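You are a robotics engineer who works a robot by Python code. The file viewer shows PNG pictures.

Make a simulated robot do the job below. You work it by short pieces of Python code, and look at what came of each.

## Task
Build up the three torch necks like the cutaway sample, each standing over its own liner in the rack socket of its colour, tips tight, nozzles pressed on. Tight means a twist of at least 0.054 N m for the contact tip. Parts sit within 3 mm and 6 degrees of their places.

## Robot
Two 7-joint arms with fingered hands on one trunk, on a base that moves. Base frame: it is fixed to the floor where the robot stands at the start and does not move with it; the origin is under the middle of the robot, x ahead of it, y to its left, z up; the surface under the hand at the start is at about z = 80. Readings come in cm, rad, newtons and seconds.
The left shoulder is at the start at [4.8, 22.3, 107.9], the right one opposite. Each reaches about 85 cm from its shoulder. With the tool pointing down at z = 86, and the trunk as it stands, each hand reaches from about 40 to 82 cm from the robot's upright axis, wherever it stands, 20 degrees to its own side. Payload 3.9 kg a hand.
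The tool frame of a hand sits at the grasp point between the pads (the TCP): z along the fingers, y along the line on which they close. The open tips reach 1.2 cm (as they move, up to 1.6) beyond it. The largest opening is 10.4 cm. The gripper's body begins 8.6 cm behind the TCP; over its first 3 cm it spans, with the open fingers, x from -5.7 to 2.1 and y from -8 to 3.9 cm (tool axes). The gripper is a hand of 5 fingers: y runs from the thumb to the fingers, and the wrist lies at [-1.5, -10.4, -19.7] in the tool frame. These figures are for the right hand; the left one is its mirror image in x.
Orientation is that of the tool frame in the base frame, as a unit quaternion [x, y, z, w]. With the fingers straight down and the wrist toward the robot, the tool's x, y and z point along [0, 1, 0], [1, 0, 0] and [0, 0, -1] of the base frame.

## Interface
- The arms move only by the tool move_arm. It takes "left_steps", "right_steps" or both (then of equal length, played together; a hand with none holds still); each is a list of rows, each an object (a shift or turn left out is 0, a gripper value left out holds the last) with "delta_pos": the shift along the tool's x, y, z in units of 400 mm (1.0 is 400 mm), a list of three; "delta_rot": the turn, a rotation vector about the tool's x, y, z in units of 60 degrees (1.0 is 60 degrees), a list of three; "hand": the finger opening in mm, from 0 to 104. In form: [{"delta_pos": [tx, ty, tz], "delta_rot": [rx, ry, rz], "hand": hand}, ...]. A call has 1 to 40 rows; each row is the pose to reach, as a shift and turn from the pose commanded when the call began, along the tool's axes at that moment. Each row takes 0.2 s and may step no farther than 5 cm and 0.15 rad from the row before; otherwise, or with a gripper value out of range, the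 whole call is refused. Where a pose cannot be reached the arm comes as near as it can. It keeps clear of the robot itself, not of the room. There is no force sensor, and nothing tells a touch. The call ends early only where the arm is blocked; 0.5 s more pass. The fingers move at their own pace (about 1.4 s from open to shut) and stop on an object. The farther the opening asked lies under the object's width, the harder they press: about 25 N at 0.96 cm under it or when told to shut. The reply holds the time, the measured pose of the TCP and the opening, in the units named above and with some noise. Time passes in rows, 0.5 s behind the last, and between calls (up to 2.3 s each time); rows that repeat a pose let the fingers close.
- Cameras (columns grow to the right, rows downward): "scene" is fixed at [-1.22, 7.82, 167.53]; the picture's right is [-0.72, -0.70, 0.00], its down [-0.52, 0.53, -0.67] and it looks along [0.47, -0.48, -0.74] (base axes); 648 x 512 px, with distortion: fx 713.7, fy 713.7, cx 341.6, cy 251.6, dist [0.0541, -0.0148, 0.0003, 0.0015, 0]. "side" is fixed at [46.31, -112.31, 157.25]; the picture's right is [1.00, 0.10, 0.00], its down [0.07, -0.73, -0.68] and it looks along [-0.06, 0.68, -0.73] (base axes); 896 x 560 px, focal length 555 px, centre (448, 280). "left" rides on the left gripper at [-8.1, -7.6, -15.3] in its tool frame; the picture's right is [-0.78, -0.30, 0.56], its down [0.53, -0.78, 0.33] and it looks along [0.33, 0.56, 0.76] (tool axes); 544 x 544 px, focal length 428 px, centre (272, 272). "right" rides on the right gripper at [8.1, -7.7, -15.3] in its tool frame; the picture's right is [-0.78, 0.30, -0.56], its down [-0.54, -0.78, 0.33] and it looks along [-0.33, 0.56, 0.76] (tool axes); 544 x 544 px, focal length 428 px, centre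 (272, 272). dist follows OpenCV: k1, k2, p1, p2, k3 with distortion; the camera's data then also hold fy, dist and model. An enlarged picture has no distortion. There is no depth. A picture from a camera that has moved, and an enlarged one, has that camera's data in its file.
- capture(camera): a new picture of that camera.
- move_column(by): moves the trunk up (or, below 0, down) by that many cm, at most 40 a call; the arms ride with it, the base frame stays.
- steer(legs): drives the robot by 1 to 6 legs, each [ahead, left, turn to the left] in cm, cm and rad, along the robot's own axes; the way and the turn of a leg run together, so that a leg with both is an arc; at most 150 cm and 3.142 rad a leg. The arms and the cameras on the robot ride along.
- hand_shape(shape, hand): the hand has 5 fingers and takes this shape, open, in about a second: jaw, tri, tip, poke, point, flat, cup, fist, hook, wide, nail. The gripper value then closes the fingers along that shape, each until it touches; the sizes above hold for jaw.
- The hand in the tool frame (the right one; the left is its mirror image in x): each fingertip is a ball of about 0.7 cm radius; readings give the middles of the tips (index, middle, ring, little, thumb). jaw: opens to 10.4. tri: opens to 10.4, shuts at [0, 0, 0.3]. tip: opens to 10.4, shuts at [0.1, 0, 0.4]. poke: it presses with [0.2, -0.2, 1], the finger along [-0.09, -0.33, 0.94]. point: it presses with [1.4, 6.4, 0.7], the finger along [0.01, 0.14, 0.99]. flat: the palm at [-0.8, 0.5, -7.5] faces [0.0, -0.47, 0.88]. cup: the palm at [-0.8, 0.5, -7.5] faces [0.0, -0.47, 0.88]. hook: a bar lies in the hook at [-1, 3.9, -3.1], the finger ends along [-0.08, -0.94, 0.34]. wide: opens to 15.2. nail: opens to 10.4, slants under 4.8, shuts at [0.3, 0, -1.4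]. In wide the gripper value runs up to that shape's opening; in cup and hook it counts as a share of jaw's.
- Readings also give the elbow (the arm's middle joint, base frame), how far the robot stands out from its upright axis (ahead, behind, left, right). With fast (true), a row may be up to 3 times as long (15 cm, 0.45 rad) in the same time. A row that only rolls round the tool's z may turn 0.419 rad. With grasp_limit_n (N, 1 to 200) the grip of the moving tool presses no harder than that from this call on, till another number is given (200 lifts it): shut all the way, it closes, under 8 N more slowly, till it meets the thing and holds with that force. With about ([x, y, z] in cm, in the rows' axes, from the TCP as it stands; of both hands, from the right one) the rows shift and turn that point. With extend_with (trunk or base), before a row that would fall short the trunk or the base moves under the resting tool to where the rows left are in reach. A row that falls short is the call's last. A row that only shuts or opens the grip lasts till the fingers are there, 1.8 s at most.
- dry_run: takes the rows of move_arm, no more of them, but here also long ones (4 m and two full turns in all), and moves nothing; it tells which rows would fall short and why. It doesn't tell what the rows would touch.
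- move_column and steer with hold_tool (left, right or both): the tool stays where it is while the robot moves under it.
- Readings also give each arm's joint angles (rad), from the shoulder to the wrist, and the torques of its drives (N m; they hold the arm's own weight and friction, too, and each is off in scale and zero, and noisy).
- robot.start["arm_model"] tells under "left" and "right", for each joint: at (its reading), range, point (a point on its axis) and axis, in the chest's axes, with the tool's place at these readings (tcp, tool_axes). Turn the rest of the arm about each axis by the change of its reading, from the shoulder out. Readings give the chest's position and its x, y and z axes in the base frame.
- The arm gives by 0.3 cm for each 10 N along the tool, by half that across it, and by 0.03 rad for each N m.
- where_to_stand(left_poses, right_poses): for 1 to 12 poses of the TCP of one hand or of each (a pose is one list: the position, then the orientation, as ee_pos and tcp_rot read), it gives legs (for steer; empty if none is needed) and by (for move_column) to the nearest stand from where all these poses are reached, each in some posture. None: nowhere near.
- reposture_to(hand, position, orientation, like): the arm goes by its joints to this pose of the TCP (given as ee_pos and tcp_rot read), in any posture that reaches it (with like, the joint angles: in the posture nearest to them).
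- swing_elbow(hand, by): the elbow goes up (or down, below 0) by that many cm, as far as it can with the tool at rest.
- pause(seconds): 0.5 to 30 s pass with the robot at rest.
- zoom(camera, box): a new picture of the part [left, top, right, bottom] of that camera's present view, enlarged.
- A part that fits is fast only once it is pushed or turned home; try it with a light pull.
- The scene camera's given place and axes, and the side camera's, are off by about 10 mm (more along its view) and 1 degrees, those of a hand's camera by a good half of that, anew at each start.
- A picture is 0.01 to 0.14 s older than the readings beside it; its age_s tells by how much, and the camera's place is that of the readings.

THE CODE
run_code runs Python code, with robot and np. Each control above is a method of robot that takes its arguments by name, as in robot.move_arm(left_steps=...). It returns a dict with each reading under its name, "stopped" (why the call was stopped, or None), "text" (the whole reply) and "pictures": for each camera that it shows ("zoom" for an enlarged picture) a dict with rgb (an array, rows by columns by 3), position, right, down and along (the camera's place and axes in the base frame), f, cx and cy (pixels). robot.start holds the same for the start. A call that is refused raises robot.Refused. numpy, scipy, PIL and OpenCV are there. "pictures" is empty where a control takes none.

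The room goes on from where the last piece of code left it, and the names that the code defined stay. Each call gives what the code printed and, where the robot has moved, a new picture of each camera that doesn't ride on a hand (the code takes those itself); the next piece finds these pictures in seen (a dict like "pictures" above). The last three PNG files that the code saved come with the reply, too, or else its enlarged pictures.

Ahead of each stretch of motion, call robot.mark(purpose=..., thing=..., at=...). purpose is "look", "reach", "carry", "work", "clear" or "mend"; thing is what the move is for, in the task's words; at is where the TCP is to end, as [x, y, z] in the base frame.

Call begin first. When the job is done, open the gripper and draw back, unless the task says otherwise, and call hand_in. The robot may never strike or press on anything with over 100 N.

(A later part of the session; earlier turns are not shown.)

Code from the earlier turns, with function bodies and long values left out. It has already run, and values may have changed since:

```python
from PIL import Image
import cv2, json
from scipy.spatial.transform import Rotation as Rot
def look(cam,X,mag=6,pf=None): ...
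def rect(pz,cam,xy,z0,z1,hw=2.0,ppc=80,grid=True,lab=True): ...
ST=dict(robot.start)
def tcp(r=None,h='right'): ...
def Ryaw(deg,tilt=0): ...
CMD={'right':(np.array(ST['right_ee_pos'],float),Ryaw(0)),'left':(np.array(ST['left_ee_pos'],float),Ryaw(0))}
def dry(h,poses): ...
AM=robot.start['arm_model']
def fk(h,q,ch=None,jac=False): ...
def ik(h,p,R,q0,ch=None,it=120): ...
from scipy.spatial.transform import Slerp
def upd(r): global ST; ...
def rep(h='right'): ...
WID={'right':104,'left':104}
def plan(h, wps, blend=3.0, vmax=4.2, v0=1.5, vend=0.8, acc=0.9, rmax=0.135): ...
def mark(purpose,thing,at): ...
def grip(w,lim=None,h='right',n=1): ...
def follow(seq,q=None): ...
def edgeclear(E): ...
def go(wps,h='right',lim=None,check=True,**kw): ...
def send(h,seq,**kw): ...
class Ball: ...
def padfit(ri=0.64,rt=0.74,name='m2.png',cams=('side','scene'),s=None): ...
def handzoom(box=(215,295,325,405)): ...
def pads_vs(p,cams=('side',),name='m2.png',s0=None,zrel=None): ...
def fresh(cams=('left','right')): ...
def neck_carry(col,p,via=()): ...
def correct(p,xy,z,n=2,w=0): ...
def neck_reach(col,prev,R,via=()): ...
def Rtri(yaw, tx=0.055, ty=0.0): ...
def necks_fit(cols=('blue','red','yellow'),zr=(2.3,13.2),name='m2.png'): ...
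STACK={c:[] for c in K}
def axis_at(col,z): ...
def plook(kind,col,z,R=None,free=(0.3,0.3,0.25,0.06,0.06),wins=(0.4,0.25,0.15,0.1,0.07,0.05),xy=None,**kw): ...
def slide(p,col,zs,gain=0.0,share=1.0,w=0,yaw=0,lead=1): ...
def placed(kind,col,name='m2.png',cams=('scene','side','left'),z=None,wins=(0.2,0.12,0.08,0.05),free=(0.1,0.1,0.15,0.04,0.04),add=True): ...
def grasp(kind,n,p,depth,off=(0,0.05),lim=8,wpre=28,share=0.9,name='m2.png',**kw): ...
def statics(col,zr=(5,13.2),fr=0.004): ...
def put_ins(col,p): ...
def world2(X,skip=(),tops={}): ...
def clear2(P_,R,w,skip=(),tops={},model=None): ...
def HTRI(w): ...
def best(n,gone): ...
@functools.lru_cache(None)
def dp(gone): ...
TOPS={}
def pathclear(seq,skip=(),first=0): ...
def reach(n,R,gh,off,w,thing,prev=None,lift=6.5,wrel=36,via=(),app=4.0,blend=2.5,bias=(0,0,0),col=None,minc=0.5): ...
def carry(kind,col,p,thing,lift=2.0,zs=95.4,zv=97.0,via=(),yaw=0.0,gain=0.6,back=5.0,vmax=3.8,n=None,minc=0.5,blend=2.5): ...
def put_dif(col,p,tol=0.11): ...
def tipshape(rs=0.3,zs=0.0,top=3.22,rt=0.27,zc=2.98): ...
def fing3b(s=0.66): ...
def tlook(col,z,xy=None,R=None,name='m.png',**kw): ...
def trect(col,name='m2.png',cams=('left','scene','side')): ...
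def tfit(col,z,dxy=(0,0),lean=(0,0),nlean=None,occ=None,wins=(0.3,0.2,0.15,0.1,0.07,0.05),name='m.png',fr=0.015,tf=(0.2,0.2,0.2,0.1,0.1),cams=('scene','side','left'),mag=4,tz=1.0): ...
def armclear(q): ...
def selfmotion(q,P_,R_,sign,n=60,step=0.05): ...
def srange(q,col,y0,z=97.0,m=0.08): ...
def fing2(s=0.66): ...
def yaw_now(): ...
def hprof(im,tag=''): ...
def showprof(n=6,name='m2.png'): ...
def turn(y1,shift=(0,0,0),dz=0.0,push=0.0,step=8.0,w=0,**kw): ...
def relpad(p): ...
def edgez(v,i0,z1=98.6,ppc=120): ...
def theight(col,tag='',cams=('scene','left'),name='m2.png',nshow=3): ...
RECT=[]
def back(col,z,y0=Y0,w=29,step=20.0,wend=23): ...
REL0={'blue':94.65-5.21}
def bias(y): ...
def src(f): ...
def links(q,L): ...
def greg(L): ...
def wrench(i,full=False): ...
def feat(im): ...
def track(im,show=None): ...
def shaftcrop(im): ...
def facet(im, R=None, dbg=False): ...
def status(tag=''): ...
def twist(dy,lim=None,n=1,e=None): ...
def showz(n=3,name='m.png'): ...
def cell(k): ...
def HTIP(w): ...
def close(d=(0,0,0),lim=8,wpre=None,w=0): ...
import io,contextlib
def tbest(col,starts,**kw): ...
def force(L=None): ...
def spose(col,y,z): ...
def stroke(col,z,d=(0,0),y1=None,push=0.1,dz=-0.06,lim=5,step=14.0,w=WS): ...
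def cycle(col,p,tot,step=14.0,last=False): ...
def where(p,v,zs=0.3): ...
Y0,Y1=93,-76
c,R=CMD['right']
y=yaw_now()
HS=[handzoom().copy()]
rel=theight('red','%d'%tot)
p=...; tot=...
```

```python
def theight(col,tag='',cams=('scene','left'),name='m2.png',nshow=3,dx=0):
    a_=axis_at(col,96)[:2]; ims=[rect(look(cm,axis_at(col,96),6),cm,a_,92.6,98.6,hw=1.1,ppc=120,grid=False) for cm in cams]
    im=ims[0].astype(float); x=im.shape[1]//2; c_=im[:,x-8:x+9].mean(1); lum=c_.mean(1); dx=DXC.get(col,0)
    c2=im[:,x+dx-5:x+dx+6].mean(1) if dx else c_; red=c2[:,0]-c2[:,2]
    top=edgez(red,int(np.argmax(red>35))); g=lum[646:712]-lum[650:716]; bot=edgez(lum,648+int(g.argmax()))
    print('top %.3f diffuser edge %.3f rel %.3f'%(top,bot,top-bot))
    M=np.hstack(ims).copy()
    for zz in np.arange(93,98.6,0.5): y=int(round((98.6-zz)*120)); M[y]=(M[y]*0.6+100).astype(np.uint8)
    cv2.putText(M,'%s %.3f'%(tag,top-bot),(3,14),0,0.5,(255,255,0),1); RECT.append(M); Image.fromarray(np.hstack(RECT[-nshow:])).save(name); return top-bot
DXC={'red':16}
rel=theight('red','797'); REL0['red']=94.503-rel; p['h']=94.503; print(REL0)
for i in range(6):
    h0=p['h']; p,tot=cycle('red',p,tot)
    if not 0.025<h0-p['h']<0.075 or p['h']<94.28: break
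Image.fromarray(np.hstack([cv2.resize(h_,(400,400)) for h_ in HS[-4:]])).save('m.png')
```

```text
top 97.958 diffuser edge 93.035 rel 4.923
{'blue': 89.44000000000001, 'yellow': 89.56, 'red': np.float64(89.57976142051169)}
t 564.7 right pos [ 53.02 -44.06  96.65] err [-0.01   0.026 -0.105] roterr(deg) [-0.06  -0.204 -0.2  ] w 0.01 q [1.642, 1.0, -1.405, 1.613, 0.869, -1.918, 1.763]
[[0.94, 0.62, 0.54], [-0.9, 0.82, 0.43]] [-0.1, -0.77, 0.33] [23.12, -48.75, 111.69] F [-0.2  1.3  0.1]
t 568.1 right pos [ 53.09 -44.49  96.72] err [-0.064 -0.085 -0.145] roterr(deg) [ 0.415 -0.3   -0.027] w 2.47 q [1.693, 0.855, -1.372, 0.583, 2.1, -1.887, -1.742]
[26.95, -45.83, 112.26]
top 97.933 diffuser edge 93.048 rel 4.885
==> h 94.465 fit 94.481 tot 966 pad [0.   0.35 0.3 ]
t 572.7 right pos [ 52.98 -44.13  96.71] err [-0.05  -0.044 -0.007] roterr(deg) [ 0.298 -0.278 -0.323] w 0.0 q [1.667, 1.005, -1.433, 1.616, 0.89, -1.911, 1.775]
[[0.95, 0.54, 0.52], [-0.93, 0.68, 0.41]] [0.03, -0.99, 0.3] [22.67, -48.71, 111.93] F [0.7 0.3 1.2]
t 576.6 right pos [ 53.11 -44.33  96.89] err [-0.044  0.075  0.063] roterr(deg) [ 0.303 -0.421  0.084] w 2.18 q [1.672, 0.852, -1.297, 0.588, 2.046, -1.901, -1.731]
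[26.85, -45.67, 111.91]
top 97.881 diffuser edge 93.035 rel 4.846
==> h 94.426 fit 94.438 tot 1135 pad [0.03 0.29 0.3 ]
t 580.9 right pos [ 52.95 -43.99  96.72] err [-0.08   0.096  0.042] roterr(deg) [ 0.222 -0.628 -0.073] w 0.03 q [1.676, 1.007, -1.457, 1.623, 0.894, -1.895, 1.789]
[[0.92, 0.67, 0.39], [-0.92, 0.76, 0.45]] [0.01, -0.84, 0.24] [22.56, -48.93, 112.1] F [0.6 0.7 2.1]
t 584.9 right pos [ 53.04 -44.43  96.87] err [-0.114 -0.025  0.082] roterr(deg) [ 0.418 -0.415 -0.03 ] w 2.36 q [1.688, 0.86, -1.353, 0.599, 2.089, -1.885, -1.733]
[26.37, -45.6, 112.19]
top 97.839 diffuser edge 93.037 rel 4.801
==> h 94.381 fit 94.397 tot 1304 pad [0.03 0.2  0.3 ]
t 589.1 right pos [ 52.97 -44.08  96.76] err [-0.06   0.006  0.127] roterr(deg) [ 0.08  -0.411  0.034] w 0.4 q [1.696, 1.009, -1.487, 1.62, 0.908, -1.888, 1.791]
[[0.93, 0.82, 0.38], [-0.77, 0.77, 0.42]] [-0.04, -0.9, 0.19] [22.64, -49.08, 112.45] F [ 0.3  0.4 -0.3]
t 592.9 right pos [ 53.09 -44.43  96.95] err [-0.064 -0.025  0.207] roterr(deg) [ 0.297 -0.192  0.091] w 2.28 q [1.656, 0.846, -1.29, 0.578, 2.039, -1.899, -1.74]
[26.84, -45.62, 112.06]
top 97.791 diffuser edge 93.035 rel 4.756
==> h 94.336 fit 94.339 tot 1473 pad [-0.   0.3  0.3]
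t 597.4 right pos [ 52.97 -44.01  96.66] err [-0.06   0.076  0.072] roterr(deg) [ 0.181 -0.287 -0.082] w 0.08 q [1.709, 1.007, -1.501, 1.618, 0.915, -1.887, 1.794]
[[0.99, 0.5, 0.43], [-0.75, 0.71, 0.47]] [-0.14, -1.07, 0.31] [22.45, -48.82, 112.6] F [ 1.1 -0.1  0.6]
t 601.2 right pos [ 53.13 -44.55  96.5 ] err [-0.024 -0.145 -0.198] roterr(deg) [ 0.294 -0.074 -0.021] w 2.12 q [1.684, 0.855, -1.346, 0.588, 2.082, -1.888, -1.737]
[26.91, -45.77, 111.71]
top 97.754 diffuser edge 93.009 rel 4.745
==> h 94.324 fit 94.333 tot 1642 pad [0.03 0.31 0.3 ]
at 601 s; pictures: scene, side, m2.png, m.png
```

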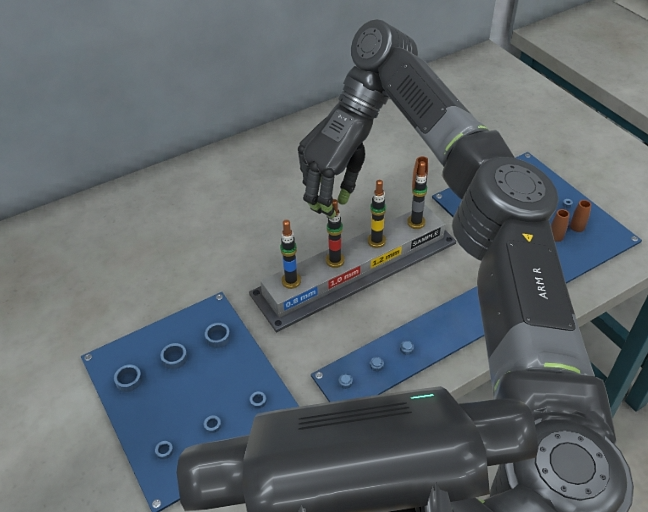

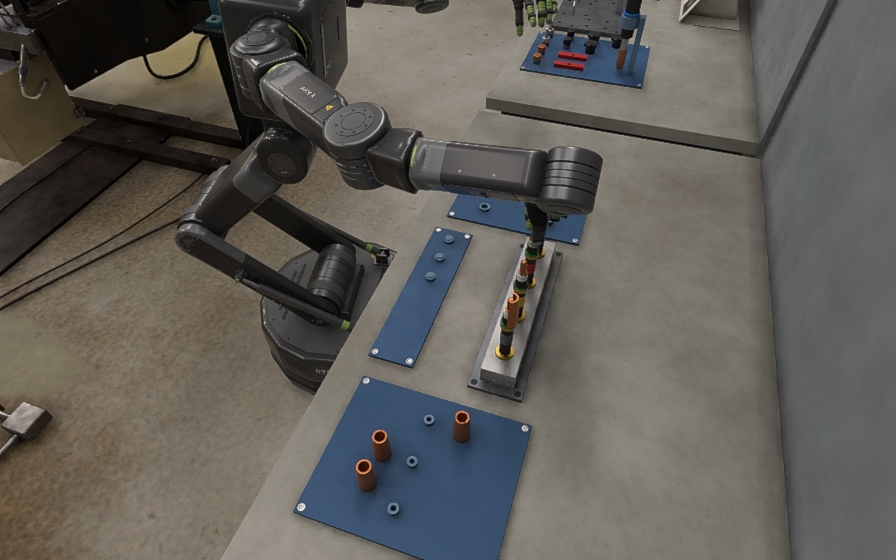

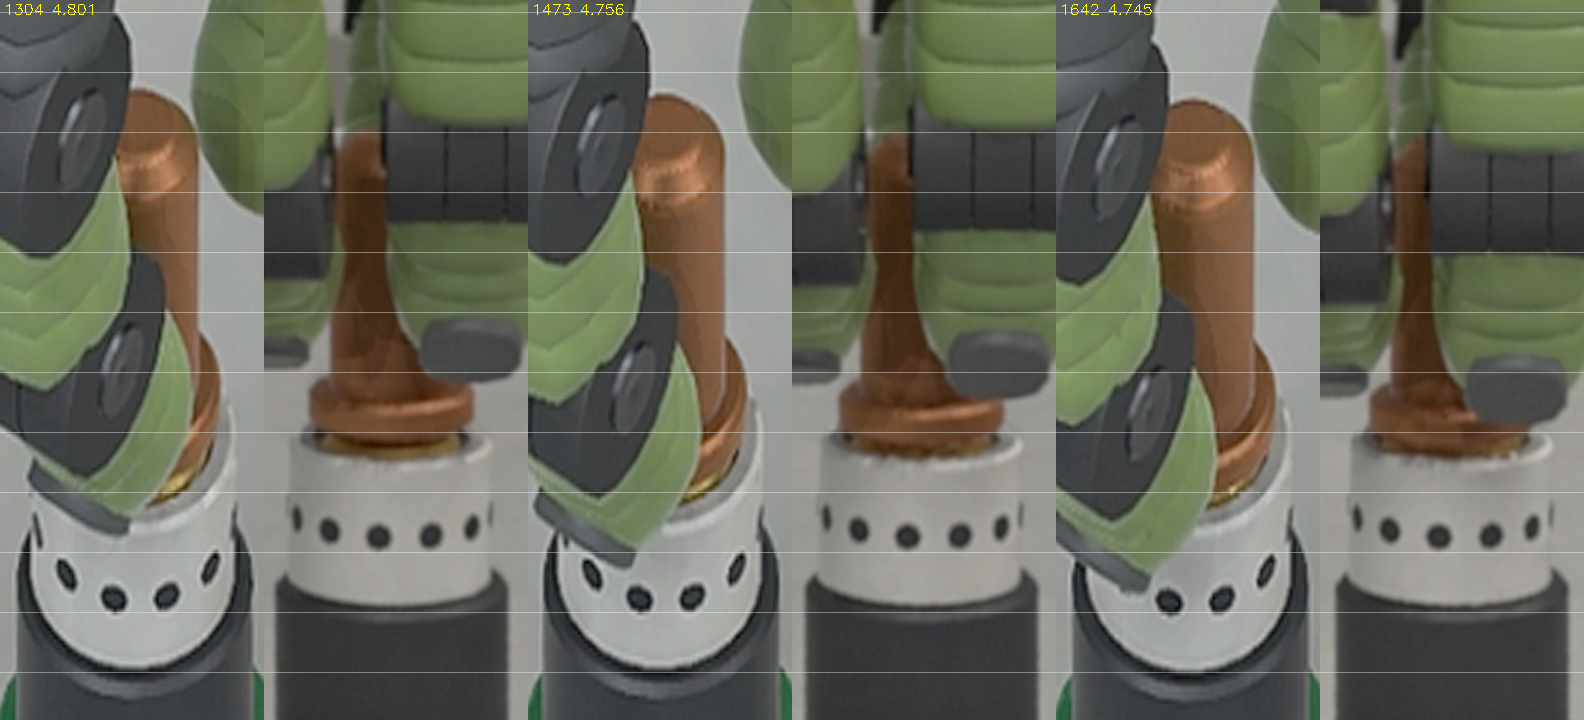

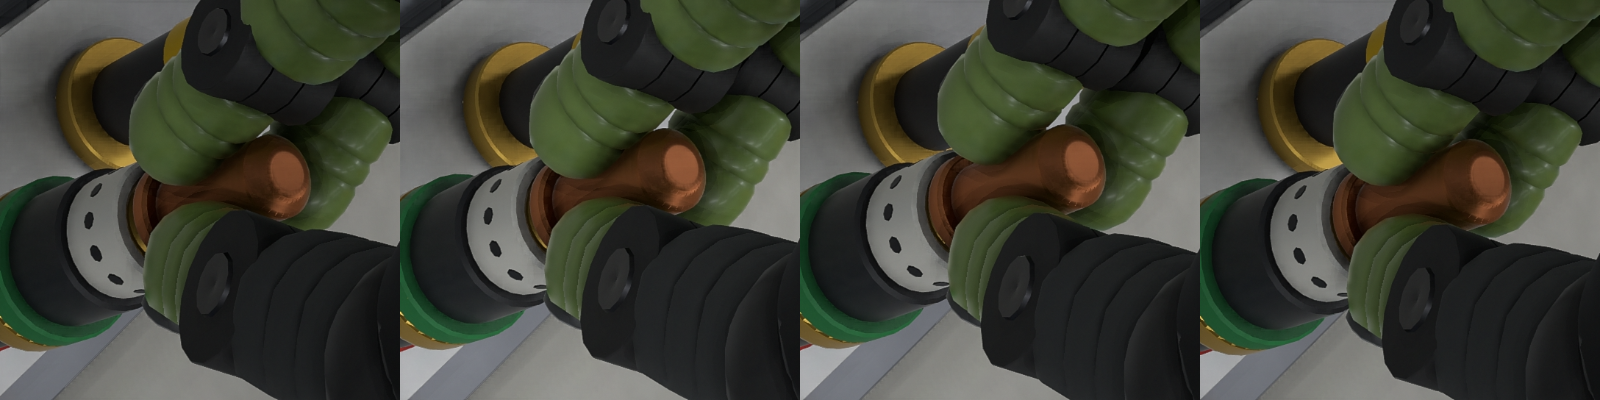

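```python
def Rside(psi,tilt=80):
    R_=Ryaw(psi-90); return R_@Rot.from_euler('y',tilt,degrees=True).as_matrix()
print(Rside(0).round(2))
PS=np.array([0.06,0.0,0.27])
def sidepose(col,psi,backoff=0.0,z=96.45,tilt=80):
    R_=Rside(psi,tilt); a=axis_at(col,z); return a-R_@PS-backoff*np.array([np.cos(np.radians(psi)),np.sin(np.radians(psi)),0]),R_
TOPS['red']=(95.1,97.5)
q0=np.array([1.709,1.007,-1.501,1.618,0.915,-1.887,1.794]); P0,R0_=spose('red',-76,96.6)
rg=np.array(AM['right']['range'])
sl=Slerp([0,1],Rot.from_matrix([R0_,Rside(2)])); P1,_=sidepose('red',2,7)
path=[(P0+(P1-P0)*u+[0,0,2.5*np.sin(np.pi*u)],sl([u]).as_matrix()[0]) for u in np.linspace(0.05,1,20)]
o=follow(path,q0)
for q_,E in o[3::4]: print(q_.round(2),E.round(0),round(edgeclear(E),1))
q_=o[-1][0]
for col in ('red','blue','yellow'):
    for psi in (2,-12,-28):
        P_,R_=sidepose(col,psi); q_,E=follow([(P_,R_)]*3,q_)[-1]; cl=clear2(P_,R_,0,(col,),TOPS,HTIP(1.0))
        print(col,psi,q_.round(2),'margin',np.minimum(q_-rg[:,0],rg[:,1]-q_).min().round(2),E.round(0),cl[:2],'wrist',(P_+R_@[-1.5,-10.4,-19.7]).round(0))
print(ST['chest position'],ST['left_ee_pos'],ST['left_elbow'])
```

```text
[[ 0.17  0.    0.98]
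 [ 0.   -1.    0.  ]
 [ 0.98  0.   -0.17]]
[ 1.69  1.18 -1.45  1.87  0.85 -1.78  2.01] [ 18. -52. 112.] 27.0
[ 1.63  1.34 -1.43  2.08  0.73 -1.64  2.26] [ 13. -53. 111.] 27.4
[ 1.54  1.48 -1.47  2.25  0.5  -1.48  2.57] [  9. -54. 111.] 28.6
[ 1.42  1.56 -1.58  2.34  0.13 -1.39  2.96] [  6. -55. 111.] 29.6
[ 1.26  1.56 -1.7   2.34 -0.3  -1.43  3.  ] [  6. -55. 110.] 29.2
red 2 [ 0.73  1.34 -0.99  2.14 -0.24 -1.36  3.  ] margin 0.0 [ 10. -54. 105.] [(2.62, 'yellow', 2), (4.59, 'blue', 10)] wrist [ 33. -34.  98.]
red -12 [ 0.64  1.09 -0.79  2.09 -0.31 -1.68  3.  ] margin 0.0 [ 14. -50.  98.] [(3.57, 'yellow', 2), (4.06, 'blue', 10)] wrist [ 36. -30.  98.]
red -28 [ 0.75  0.87 -0.82  1.95 -0.43 -1.97  2.92] margin 0.04 [ 18. -46.  94.] [(3.2, 'blue', 10), (4.43, 'yellow', 1)] wrist [ 40. -26.  98.]
blue 2 [ 0.66  1.04 -0.84  2.15 -0.34 -1.55  2.95] margin 0.05 [ 15. -49.  97.] [(2.64, 'red', 2), (8.14, 'rack', 8)] wrist [ 34. -27.  98.]
blue -12 [ 0.74  0.84 -0.87  2.06 -0.44 -1.84  2.87] margin 0.13 [ 19. -45.  94.] [(3.59, 'red', 2), (8.31, 'rack', 8)] wrist [ 37. -22.  98.]
blue -28 [ 0.74  0.57 -0.75  1.88 -0.7  -2.01  2.72] margin 0.0 [ 22. -39.  89.] [(4.45, 'red', 1), (8.39, 'rack', 8)] wrist [ 42. -18.  98.]
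yellow 2 [-0.19  1.23  0.08  2.05 -0.25 -1.04  3.  ] margin 0.0 [  3. -53. 100.] [(1.88, 'samp', 2), (4.58, 'red', 10)] wrist [ 31. -42.  98.]
yellow -12 [ 0.2   1.15 -0.27  2.05 -0.3  -1.42  2.96] margin 0.05 [  7. -52.  98.] [(3.01, 'samp', 2), (4.05, 'red', 10)] wrist [ 34. -38.  98.]
yellow -28 [ 0.44  0.92 -0.41  1.95 -0.46 -1.73  2.83] margin 0.17 [ 13. -48.  93.] [(3.19, 'red', 10), (4.15, 'samp', 1)] wrist [ 39. -33.  98.]
[-0.09, 0.01, 111.46] [50.15, 14.07, 105.02] [23.35, 46.42, 100.45]
at 601 s; pictures: none, as the robot has not moved
```

```python
def family(P_,R_,q):
    q=ik('right',P_,R_,q)[0]; out=[q]+selfmotion(q,P_,R_,1,30,0.06)+selfmotion(q,P_,R_,-1,45,0.06); res=[]
    for q_ in out:
        Pq,Rq,J,pt=fk('right',q_,None,True)
        if np.linalg.norm(Pq-P_)<0.05: res.append((np.minimum(q_-rg[:,0],rg[:,1]-q_).min(),q_,pt[3]))
    return res
for tilt in (55,68,80):
  for col in ('blue','red','yellow'):
    o=[]
    for psi in (25,10,-5,-20):
        P_,R_=sidepose(col,psi,tilt=tilt); f_=[a for a in family(P_,R_,np.array([0.74,1.0,-0.85,2.1,-0.3,-1.6,2.8])) if edgeclear(a[2])>11]
        cl=clear2(P_,R_,0,(col,),TOPS,HTIP(2.2))[0][0]
        if f_: m,q_,E=max(f_,key=lambda a:a[0]); o.append('%d: m%.2f q6 %.2f q7 %.2f Ez%.0f cl%.1f'%(psi,m,q_[5],q_[6],E[2],cl))
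        else: o.append('%d: none'%psi)
    print(tilt,col,' | '.join(o))
```

```text
55 blue 25: m0.36 q6 -1.11 q7 2.55 Ez108 cl1.9 | 10: m0.35 q6 -1.53 q7 2.63 Ez104 cl2.0 | -5: m0.16 q6 -1.85 q7 2.83 Ez105 cl2.8 | -20: none
55 red 25: m0.44 q6 -0.84 q7 2.49 Ez111 cl1.9 | 10: m0.38 q6 -1.27 q7 2.62 Ez108 cl2.0 | -5: m0.31 q6 -1.70 q7 2.53 Ez100 cl2.8 | -20: m0.05 q6 -1.96 q7 2.83 Ez104 cl3.5
55 yellow 25: m0.59 q6 -0.64 q7 2.20 Ez110 cl1.0 | 10: m0.44 q6 -1.00 q7 2.56 Ez110 cl1.2 | -5: m0.47 q6 -1.45 q7 2.52 Ez103 cl2.0 | -20: m0.25 q6 -1.75 q7 2.75 Ez105 cl3.1
68 blue 25: m0.34 q6 -1.00 q7 2.64 Ez102 cl1.3 | 10: m0.32 q6 -1.42 q7 2.67 Ez98 cl1.8 | -5: m0.22 q6 -1.79 q7 2.69 Ez95 cl2.9 | -20: none
68 red 25: m0.09 q6 -0.71 q7 2.91 Ez110 cl1.3 | 10: m0.36 q6 -1.17 q7 2.62 Ez99 cl1.8 | -5: m0.37 q6 -1.56 q7 2.60 Ez95 cl2.9 | -20: m0.12 q6 -1.89 q7 2.68 Ez94 cl3.4
68 yellow 25: m0.33 q6 -0.45 q7 2.66 Ez108 cl0.4 | 10: m0.10 q6 -0.89 q7 2.90 Ez108 cl1.0 | -5: m0.43 q6 -1.32 q7 2.55 Ez96 cl2.1 | -20: m0.39 q6 -1.62 q7 2.41 Ez89 cl3.3
80 blue 25: m0.37 q6 -0.81 q7 2.34 Ez88 cl1.1 | 10: m0.34 q6 -0.90 q7 1.58 Ez79 cl1.8 | -5: m0.40 q6 -1.08 q7 2.03 Ez79 cl2.9 | -20: m0.19 q6 -1.10 q7 2.15 Ez81 cl3.7
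80 red 25: none | 10: m0.39 q6 -0.89 q7 1.77 Ez80 cl1.8 | -5: m0.39 q6 -0.94 q7 1.79 Ez79 cl2.9 | -20: m0.13 q6 -1.80 q7 2.87 Ez94 cl3.2
80 yellow 25: none | 10: none | -5: m0.45 q6 -0.87 q7 1.60 Ez80 cl2.2 | -20: m0.50 q6 -1.16 q7 2.19 Ez81 cl3.2
at 601 s; pictures: none, as the robot has not moved
```

```python
p['h']=94.29
p,tot=cycle('red',p,tot,last=True)
Image.fromarray(np.hstack(HS[-2:])).save('m.png')
rel=theight('red','%d held'%tot)
```

```text
t 605.5 right pos [ 52.92 -44.03  96.48] err [-0.11   0.056 -0.062] roterr(deg) [ 0.081 -0.417 -0.193] w 0.07 q [1.721, 1.011, -1.513, 1.625, 0.918, -1.883, 1.799]
[[0.78, 0.84, 0.38], [-0.86, 0.64, 0.4]] [-0.23, -0.94, 0.34] [22.62, -48.98, 112.54] F [-0.1  1.   0.5]
top 97.870 diffuser edge 93.105 rel 4.764
at 606 s; pictures: scene, side, m.png, m2.png
```

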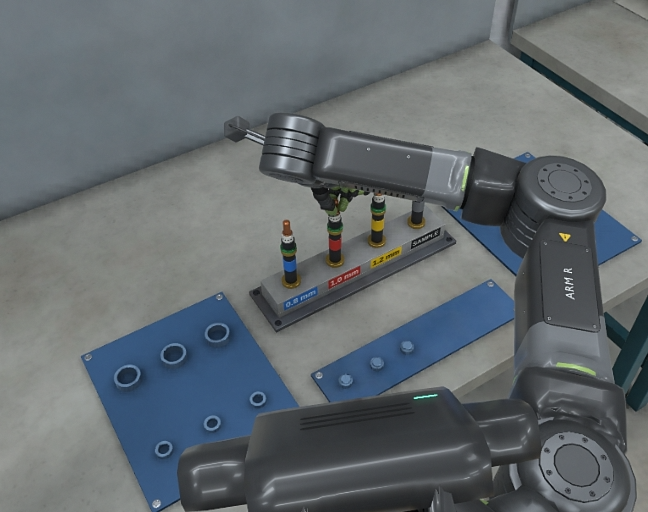

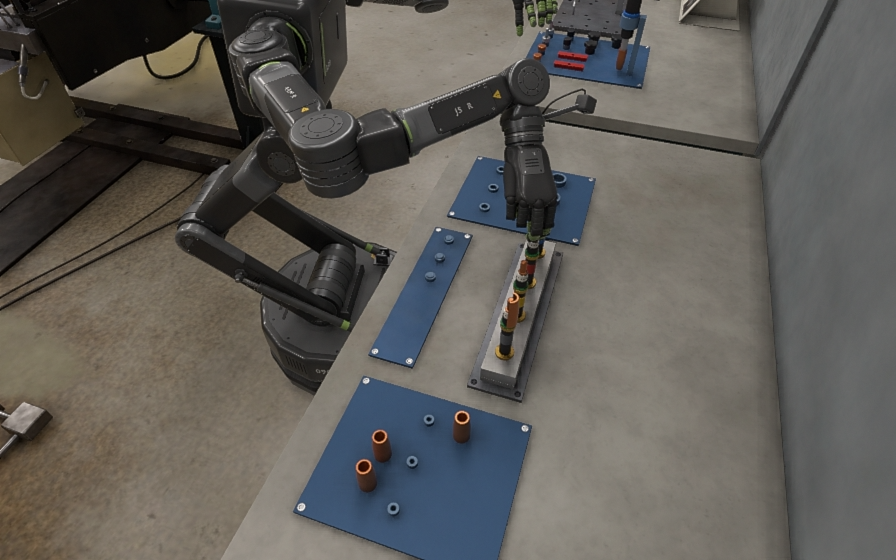

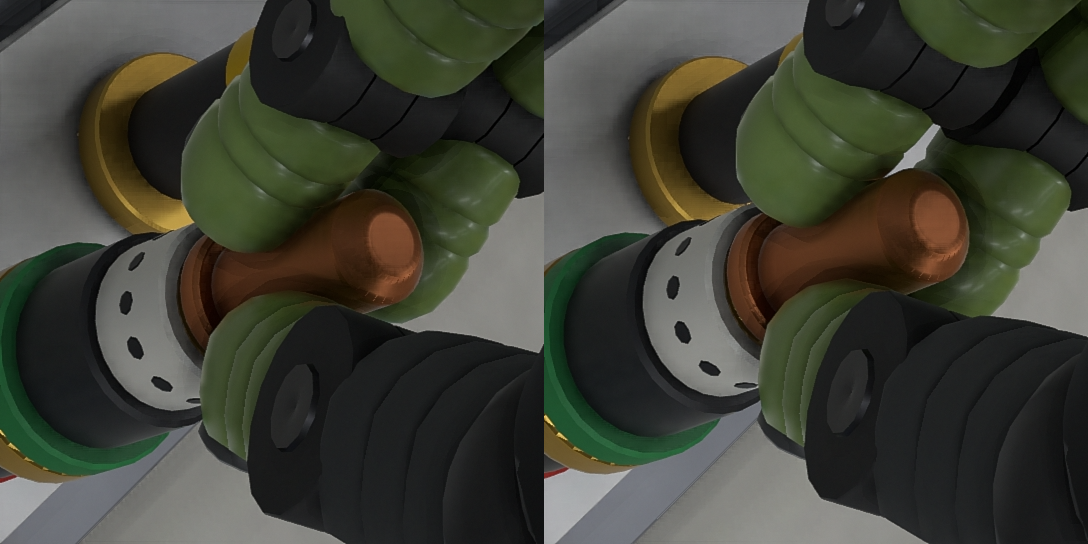

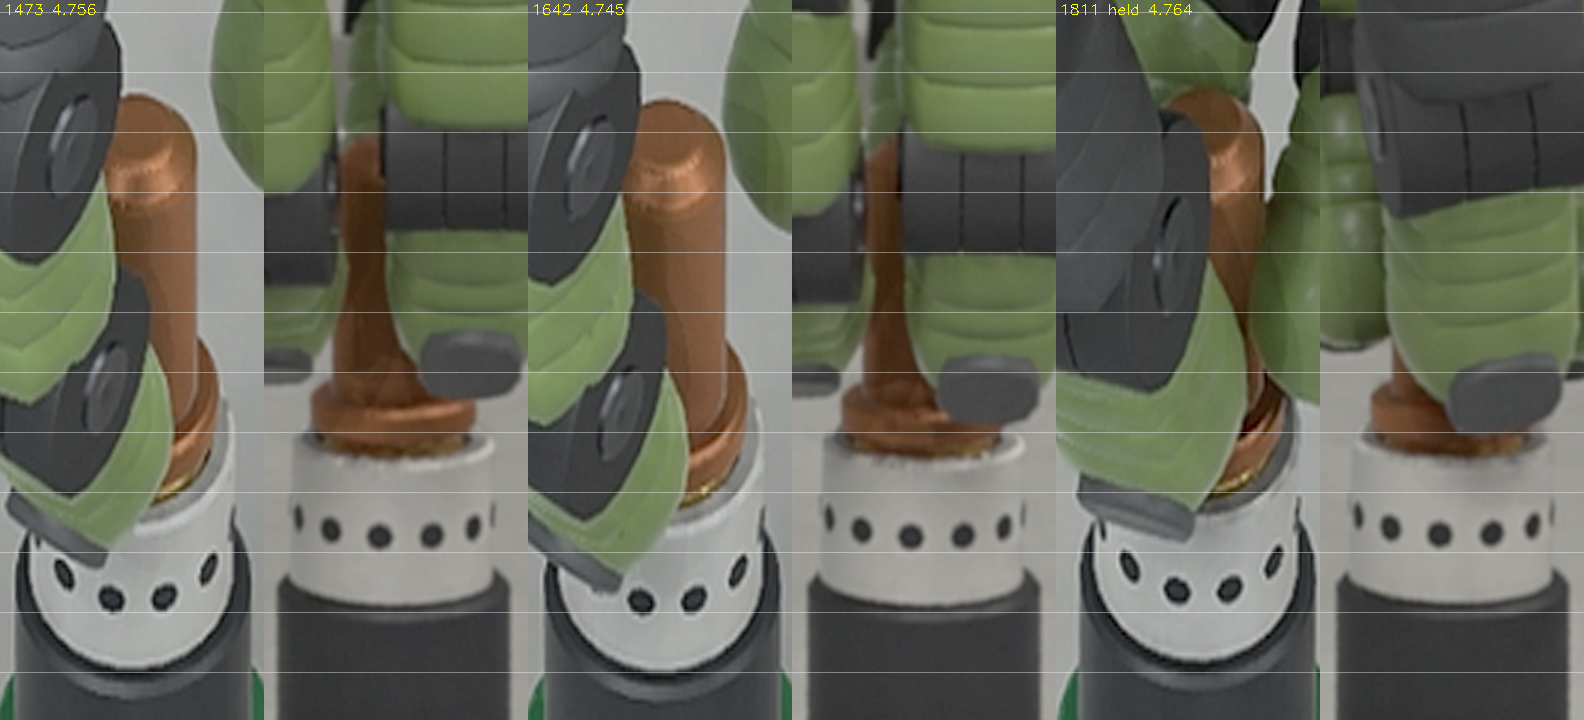

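```python
STACK['red'].append(('tip',axis_at('red',94.23)))
TILT=68
def sidepose(col,psi,backoff=0.0,z=96.45,tilt=None):
    R_=Rside(psi,tilt or TILT); a=axis_at(col,z); return a-R_@PS-backoff*R_[:,2],R_
c,R=CMD['right']; P1,R1=sidepose('red',12,6.5); sl=Slerp([0,1],Rot.from_matrix([R,R1]))
wps=[(c+[0,0,2.6],sl([0.06]).as_matrix()[0],30),((c+P1)/2+[0,0,2.3],sl([0.5]).as_matrix()[0],50),(P1,R1,70)]
kw=dict(blend=1.5,v0=0.9,vend=0.8,acc=0.9); WID0=WID['right']; WID['right']=26; seq=plan('right',wps,**kw); WID['right']=WID0
print(len(seq),min((clear2(P_,R_,w/10,(),TOPS)[0],i) for i,(P_,R_,w) in enumerate(seq) if i>1))
more=[sidepose('red',12,b) for b in (3,0)]+[sidepose('red',a_,0) for a_ in (5,-2,-8,-13)]
print(dry('right',[(a,b) for a,b,w in seq]+more))
for q_,E in follow([(a,b) for a,b,w in seq]+more)[::3]: print(q_.round(2),E.round(0))
```

```text
13 ((1.66, 'red', 10), 2)
every row is in reach
right fingertips at the last pose, as now bent (base frame): [[53.2, -45.0, 97.1], [52.7, -44.7, 95.5], [46.2, -42.0, 96.5], [45.4, -41.7, 95.7], [53.1, -43.2, 96.2]]
[ 1.73  1.02 -1.5   1.63  0.92 -1.88  1.79] [ 23. -49. 113.]
[ 1.72  1.21 -1.44  1.87  0.89 -1.74  1.97] [ 17. -52. 112.]
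[ 1.62  1.47 -1.43  2.14  0.72 -1.44  2.28] [  9. -54. 111.]
[ 1.5   1.67 -1.55  2.3   0.32 -1.14  2.73] [  3. -55. 112.]
[ 1.45  1.71 -1.64  2.32  0.06 -1.06  2.99] [  1. -55. 112.]
[ 1.4   1.42 -1.61  2.16  0.06 -1.3   3.  ] [ 10. -54. 110.]
[ 1.19  1.2  -1.32  2.1   0.08 -1.76  3.  ] [ 16. -52. 106.]
at 606 s; pictures: scene, side
```

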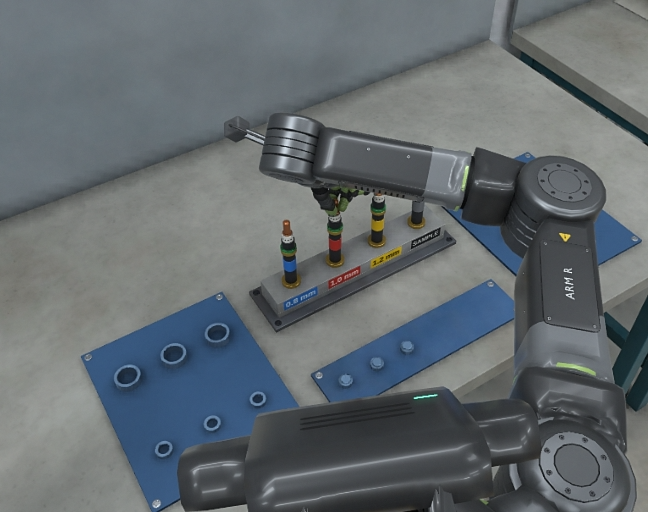

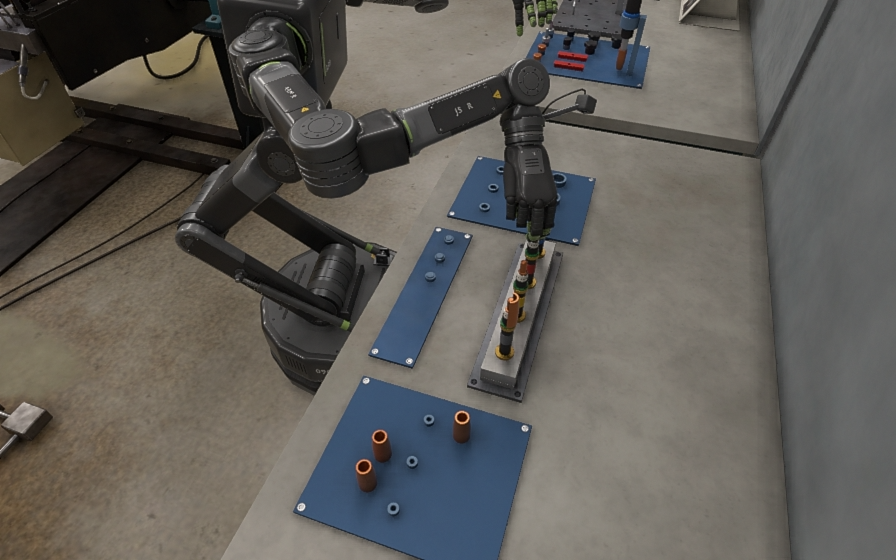

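```python
cl=min(clear2(P1,R1,10.4,(),TOPS,HTIP(10.4))[0],clear2(P1,R1,10.4,(),TOPS,HTRI(10.4))[0]); print(cl); assert cl[0]>1.2
mark('clear','contact tip on the red neck',c+[0,0,2.6]); grip(26)
mark('reach','contact tip on the red neck',sidepose('red',12)[0])
go(wps,**kw)
upd(robot.hand_shape(shape='tip',hand='right')); WID['right']=104; fresh(); rep('right'); print(ST['right_elbow'])
rel=theight('red','seated'); DXC={}; rel=theight('red','centre')
Image.fromarray(robot.capture(camera='right')['pictures']['right']['rgb']).save('m.png')
```

```text
(2.06, 'yellow', 0)
t 607.2 right pos [ 52.89 -44.06  96.45] err [-0.14   0.026 -0.092] roterr(deg) [ 0.067 -0.301 -0.083] w 2.53 q [1.721, 1.012, -1.515, 1.627, 0.918, -1.881, 1.798]
t 610.3 right pos [ 46.64 -45.41  98.8 ] err [-0.241  0.045 -0.13 ] roterr(deg) [ 0.196 -0.35  -0.126] w 7.09 q [1.443, 1.707, -1.623, 2.328, 0.059, -1.072, 2.997]
t 611.2 right pos [ 46.61 -45.4   98.85] err [-0.271  0.055 -0.08 ] roterr(deg) [ 0.196 -0.35  -0.126] w 10.4 q [1.443, 1.709, -1.621, 2.33, 0.063, -1.073, 2.995]
[1.21, -54.97, 111.9]
top 97.775 diffuser edge 93.035 rel 4.739
top 97.789 diffuser edge 93.036 rel 4.753
at 611 s; pictures: scene, side, m2.png, m.png
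```

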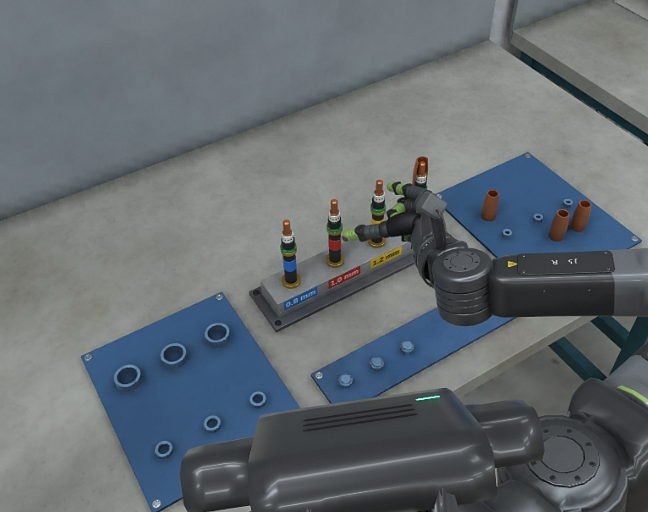

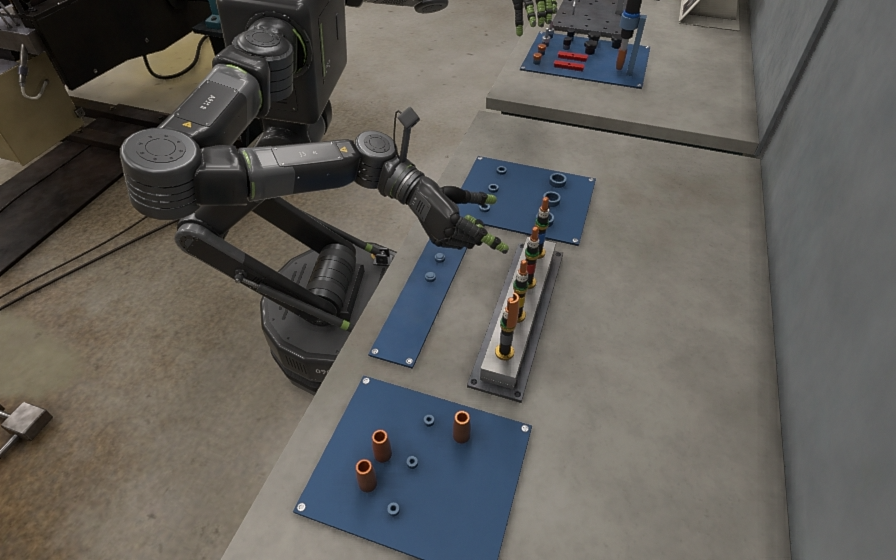

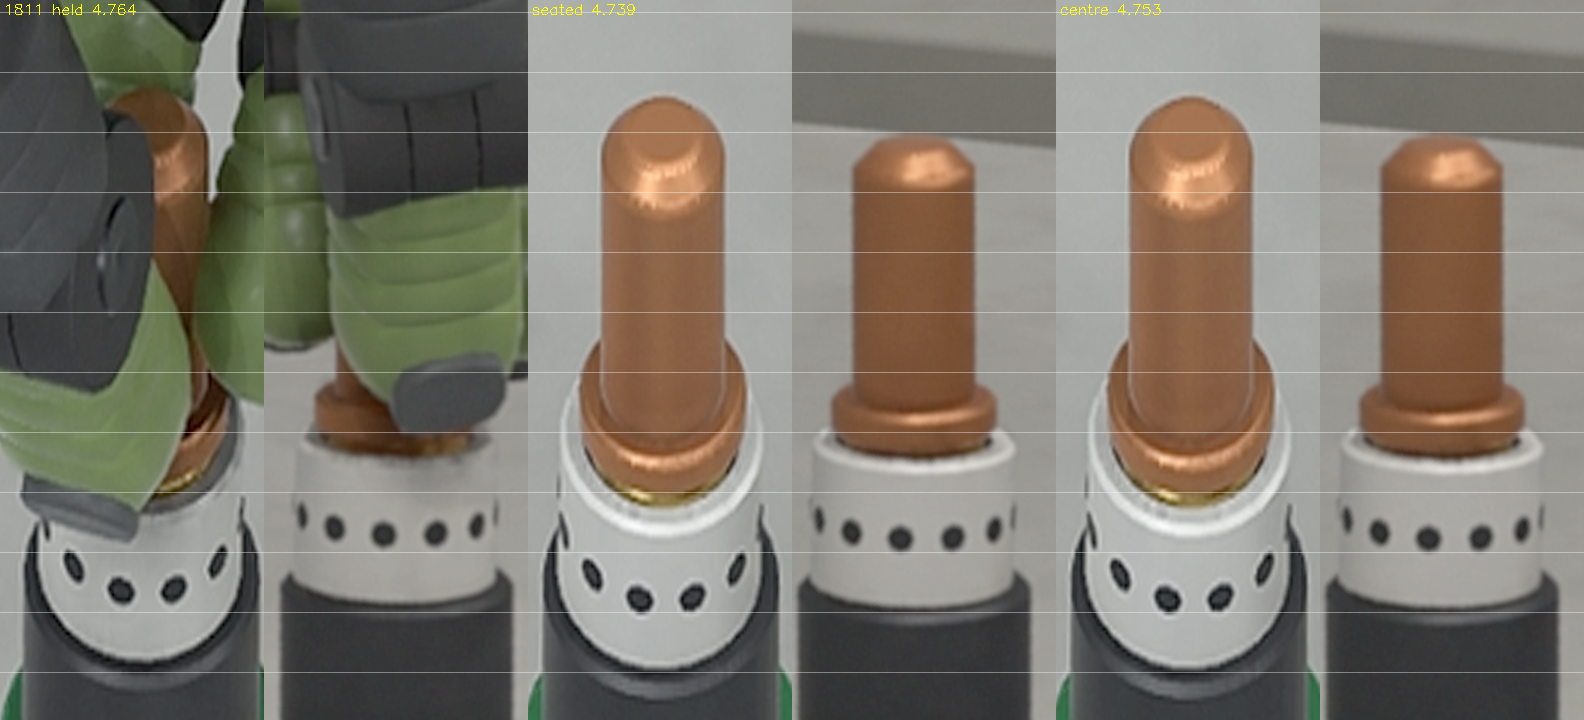

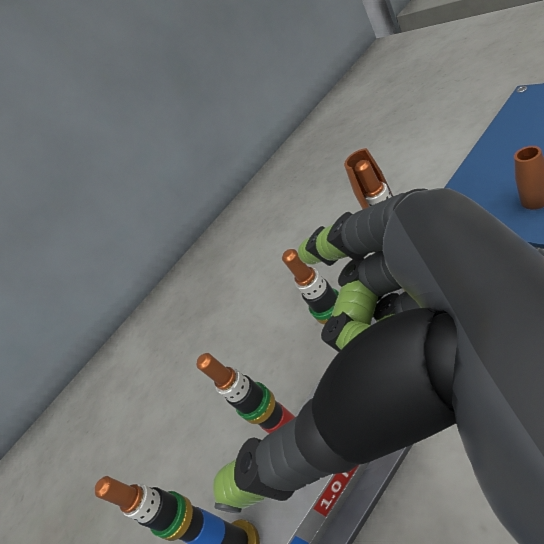

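```python
r_=upd(robot.swing_elbow(hand='right',by=-9)); rep('right'); print(ST['right_elbow'],r_['text'][-150:])
def approach(col,psi,bs,ws,d=(0,0,0)):
    seq=[(sidepose(col,psi,b)[0]+d,sidepose(col,psi,b)[1],w) for b,w in zip(bs,ws)]
    cl=min((clear2(P_,R_,0,(col,),TOPS,HTIP(min(10.4,w/10+1.5)))[0],i) for i,(P_,R_,w) in enumerate(seq[:-2])); print(cl)
    t=dry('right',[(a,b) for a,b,w in seq]); assert 'fall short' not in t and cl[0][0]>0.3,t
    send('right',seq); fresh(); print(ST['right_fingertips'],ST['right_elbow'])
BI=np.array([0.15,-0.03,0.08])
approach('red',12,[6.2,5.6,4.8,3.8,2.7,1.6,0.7,0.2,0],[88,72,56,40,28,23,21,20,20],d=BI)
def sfit(col,occ=None,name='m.png',fr=0.003):
    return tfit(col,94.24,occ=fing2() if occ is None else occ,fr=fr,wins=(0.3,0.2,0.15,0.1,0.07,0.05),tf=(0.03,0.03,0.02,0.01,0.01),name=name)
p=sfit('red')
```

```text
t 613.3 right pos [ 46.63 -45.39  98.84] err [-0.251  0.065 -0.09 ] roterr(deg) [ 0.186 -0.256 -0.119] w 9.94 q [2.445, 1.824, -2.484, 2.335, 0.119, -1.096, 2.728]
[-0.54, -54.17, 104.93] 3, 40.4, 54.1, 61.8]
chest position: [-0.01, -0.12, 111.41]
chest axes: [[0.9953, 0.0001, -0.0967], [-0.0001, 1.0, 0.0006], [0.0967, -0.0006, 0.9953]]
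((1.39, 'yellow', 2), 6)
t 617.1 right pos [ 52.78 -44.23  96.49] err [-0.146  0.002 -0.086] roterr(deg) [ 0.186 -0.256 -0.119] w 2.04 q [1.316, 1.494, -1.503, 2.155, 0.051, -1.11, 3.009]
[[-0.01, 1.58, 0.38], [-0.83, -0.47, -4.66], [-2.56, -0.69, -5.51], [-3.67, -0.76, -6.2], [0.09, -1.64, 0.3]] [8.13, -55.04, 109.59]
tip C [ 53.037 -44.166  94.264] lean(deg) [-0.09 -0.31] yaw -0.0 sd [0.013 0.015 0.009 0.005 0.006]
neck C [ 53.007 -44.081  82.007] lean(deg) [ 0.09 -0.38] yaw 0.0 sd [0. 0.]
    ri0:86/107 ri1:27/221 ri2:1/70 ri3:19/74 ri4:49/76 ri5:79/100 sc0:52/89 sc1:214/247 sc2:76/101 sc3:27/57 sc4:4/24 sc5:41/80 si0:51/86 si1:171/242 si2:74/97 si3:62/70 si4:22/30 si5:51/78 le0:47/77 le1:223/268 le2:82/110 le3:79/109 le4:87/104 le5:42/72 {'left': [-0.08, 0.01, 0.1], 'right': [0.12, -0.02, 0.03]} sd [0.013 0.064 0.02  0.047 0.021 0.055]
axis at pads [-0.81 -0.03] axis [ 0.928  0.003 -0.372] base depth 0.81 true-cmd [ 0.14  0.03 -0.06]
neck top pushed [-0.006 -0.03   0.002] tip in neck [ 0.01  -0.005] h 94.263 rel lean [-0.2  0.1]
at 617 s; pictures: scene, side, m.png
```

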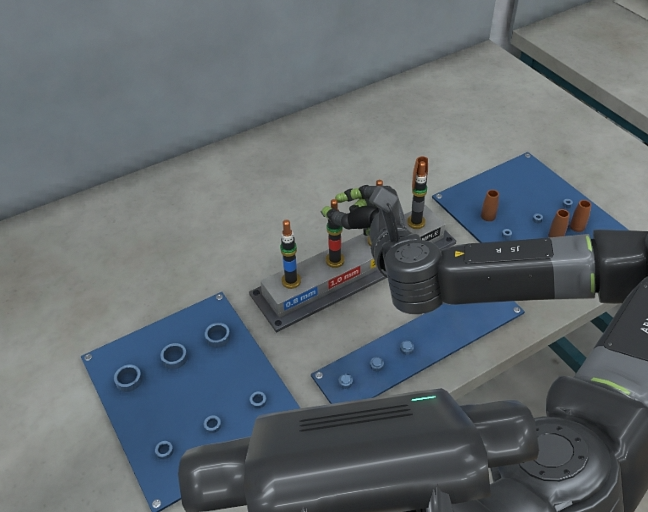

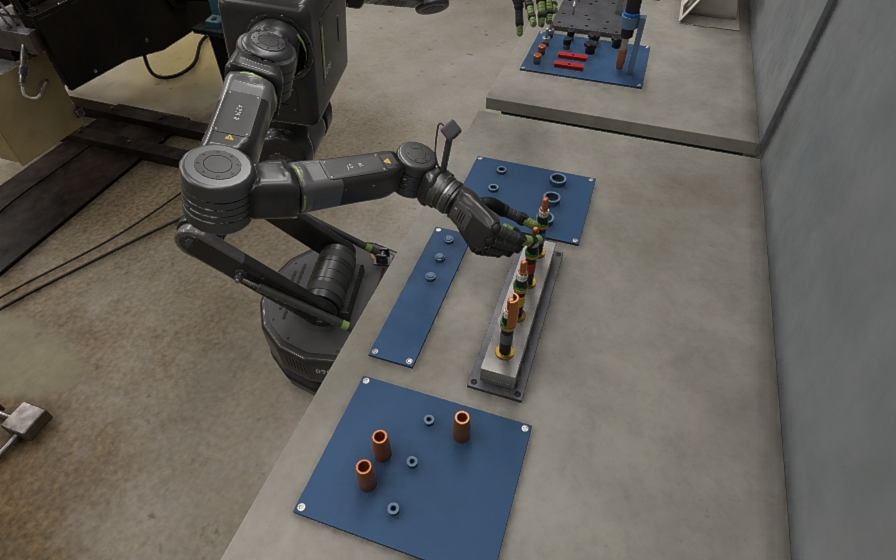

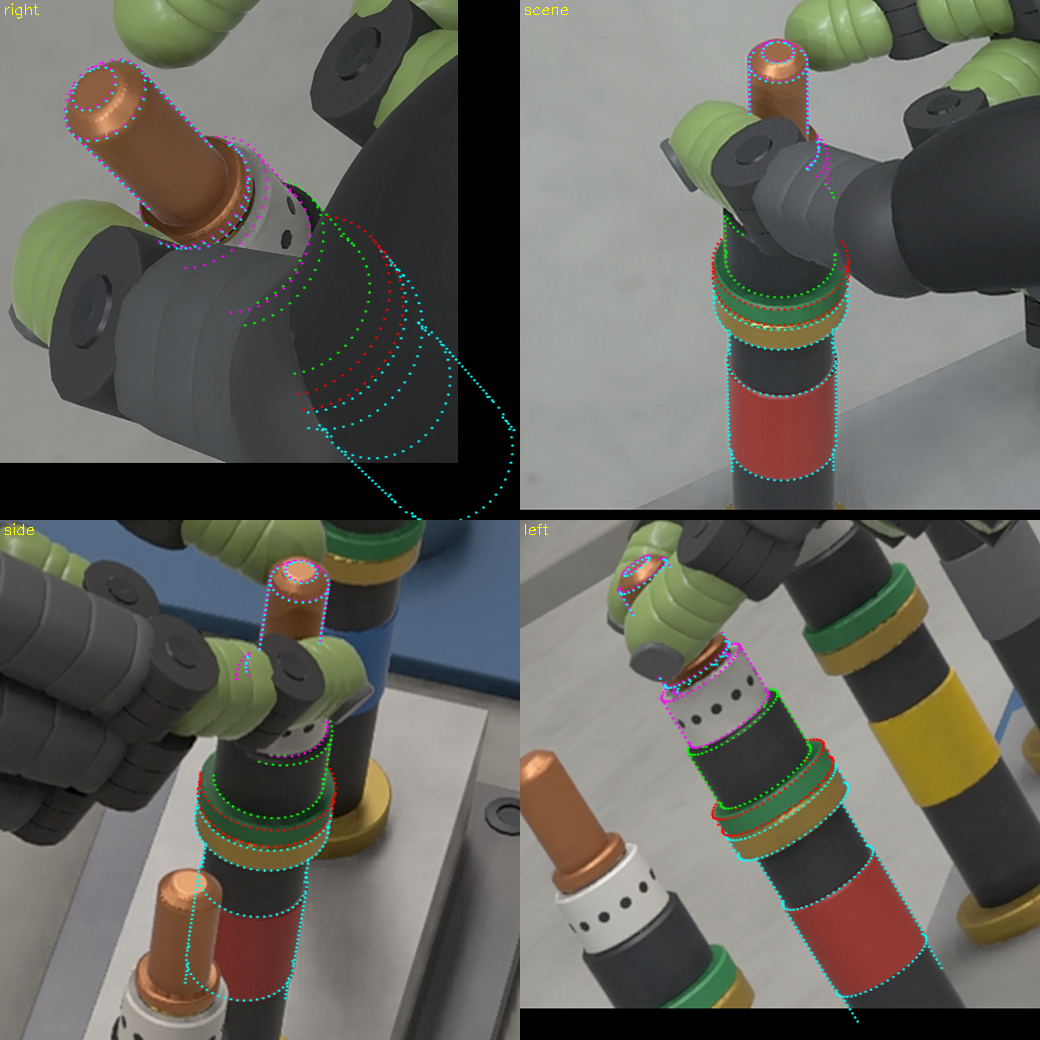

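```python
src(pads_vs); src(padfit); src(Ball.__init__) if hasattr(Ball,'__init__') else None
t,R=tcp(); v=p['v']; tt_=np.array(v['p']['position'])-R@[8.1,-7.7,-15.3]+v['s']
def sidepad(p):
    t,R=tcp(); v=p['v']; t=np.array(v['p']['position'])-R@[8.1,-7.7,-15.3]+v['s']; a_=R.T@p['R'][:,2]; c_=R.T@(p['C']-t); s_=(PS-c_)@a_; q_=c_+a_*s_
    print('shaft in tool',q_.round(2),'height on tip',round(s_,2)); return q_
q_=sidepad(p)
print(dry('right',[(sidepose('red',a_,0)[0]+BI,sidepose('red',a_,0)[1]) for a_ in (5,-2,-8,-13)]))
```

```text
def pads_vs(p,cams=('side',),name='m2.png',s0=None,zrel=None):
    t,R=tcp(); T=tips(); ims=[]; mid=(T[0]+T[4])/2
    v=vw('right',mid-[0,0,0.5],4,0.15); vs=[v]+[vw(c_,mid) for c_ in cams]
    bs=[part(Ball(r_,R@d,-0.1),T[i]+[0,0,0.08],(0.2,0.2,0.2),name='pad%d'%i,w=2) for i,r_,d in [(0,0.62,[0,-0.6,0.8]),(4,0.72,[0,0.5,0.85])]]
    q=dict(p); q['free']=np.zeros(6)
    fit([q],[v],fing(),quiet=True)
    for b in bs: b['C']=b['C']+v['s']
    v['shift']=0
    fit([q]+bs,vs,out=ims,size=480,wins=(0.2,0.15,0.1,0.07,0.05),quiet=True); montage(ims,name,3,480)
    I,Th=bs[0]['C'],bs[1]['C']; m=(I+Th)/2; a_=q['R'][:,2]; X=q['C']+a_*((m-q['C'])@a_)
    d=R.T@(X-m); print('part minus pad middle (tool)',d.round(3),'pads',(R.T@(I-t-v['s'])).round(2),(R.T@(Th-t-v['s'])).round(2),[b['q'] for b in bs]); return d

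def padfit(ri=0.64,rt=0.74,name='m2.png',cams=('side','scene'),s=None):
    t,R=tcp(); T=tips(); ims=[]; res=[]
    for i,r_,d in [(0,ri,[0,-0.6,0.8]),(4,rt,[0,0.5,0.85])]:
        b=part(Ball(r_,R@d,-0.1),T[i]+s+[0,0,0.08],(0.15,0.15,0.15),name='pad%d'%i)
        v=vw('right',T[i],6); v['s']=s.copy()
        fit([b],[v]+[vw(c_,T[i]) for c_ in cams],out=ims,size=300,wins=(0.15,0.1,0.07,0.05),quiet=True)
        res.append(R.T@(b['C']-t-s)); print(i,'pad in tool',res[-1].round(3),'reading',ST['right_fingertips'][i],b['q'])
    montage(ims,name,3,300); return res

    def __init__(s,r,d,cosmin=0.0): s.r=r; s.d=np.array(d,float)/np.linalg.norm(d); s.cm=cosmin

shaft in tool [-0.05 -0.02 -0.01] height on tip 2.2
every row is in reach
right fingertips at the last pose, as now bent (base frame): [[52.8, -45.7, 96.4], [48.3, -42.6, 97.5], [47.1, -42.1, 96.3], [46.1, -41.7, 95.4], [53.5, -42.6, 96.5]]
at 617 s; pictures: scene, side
```

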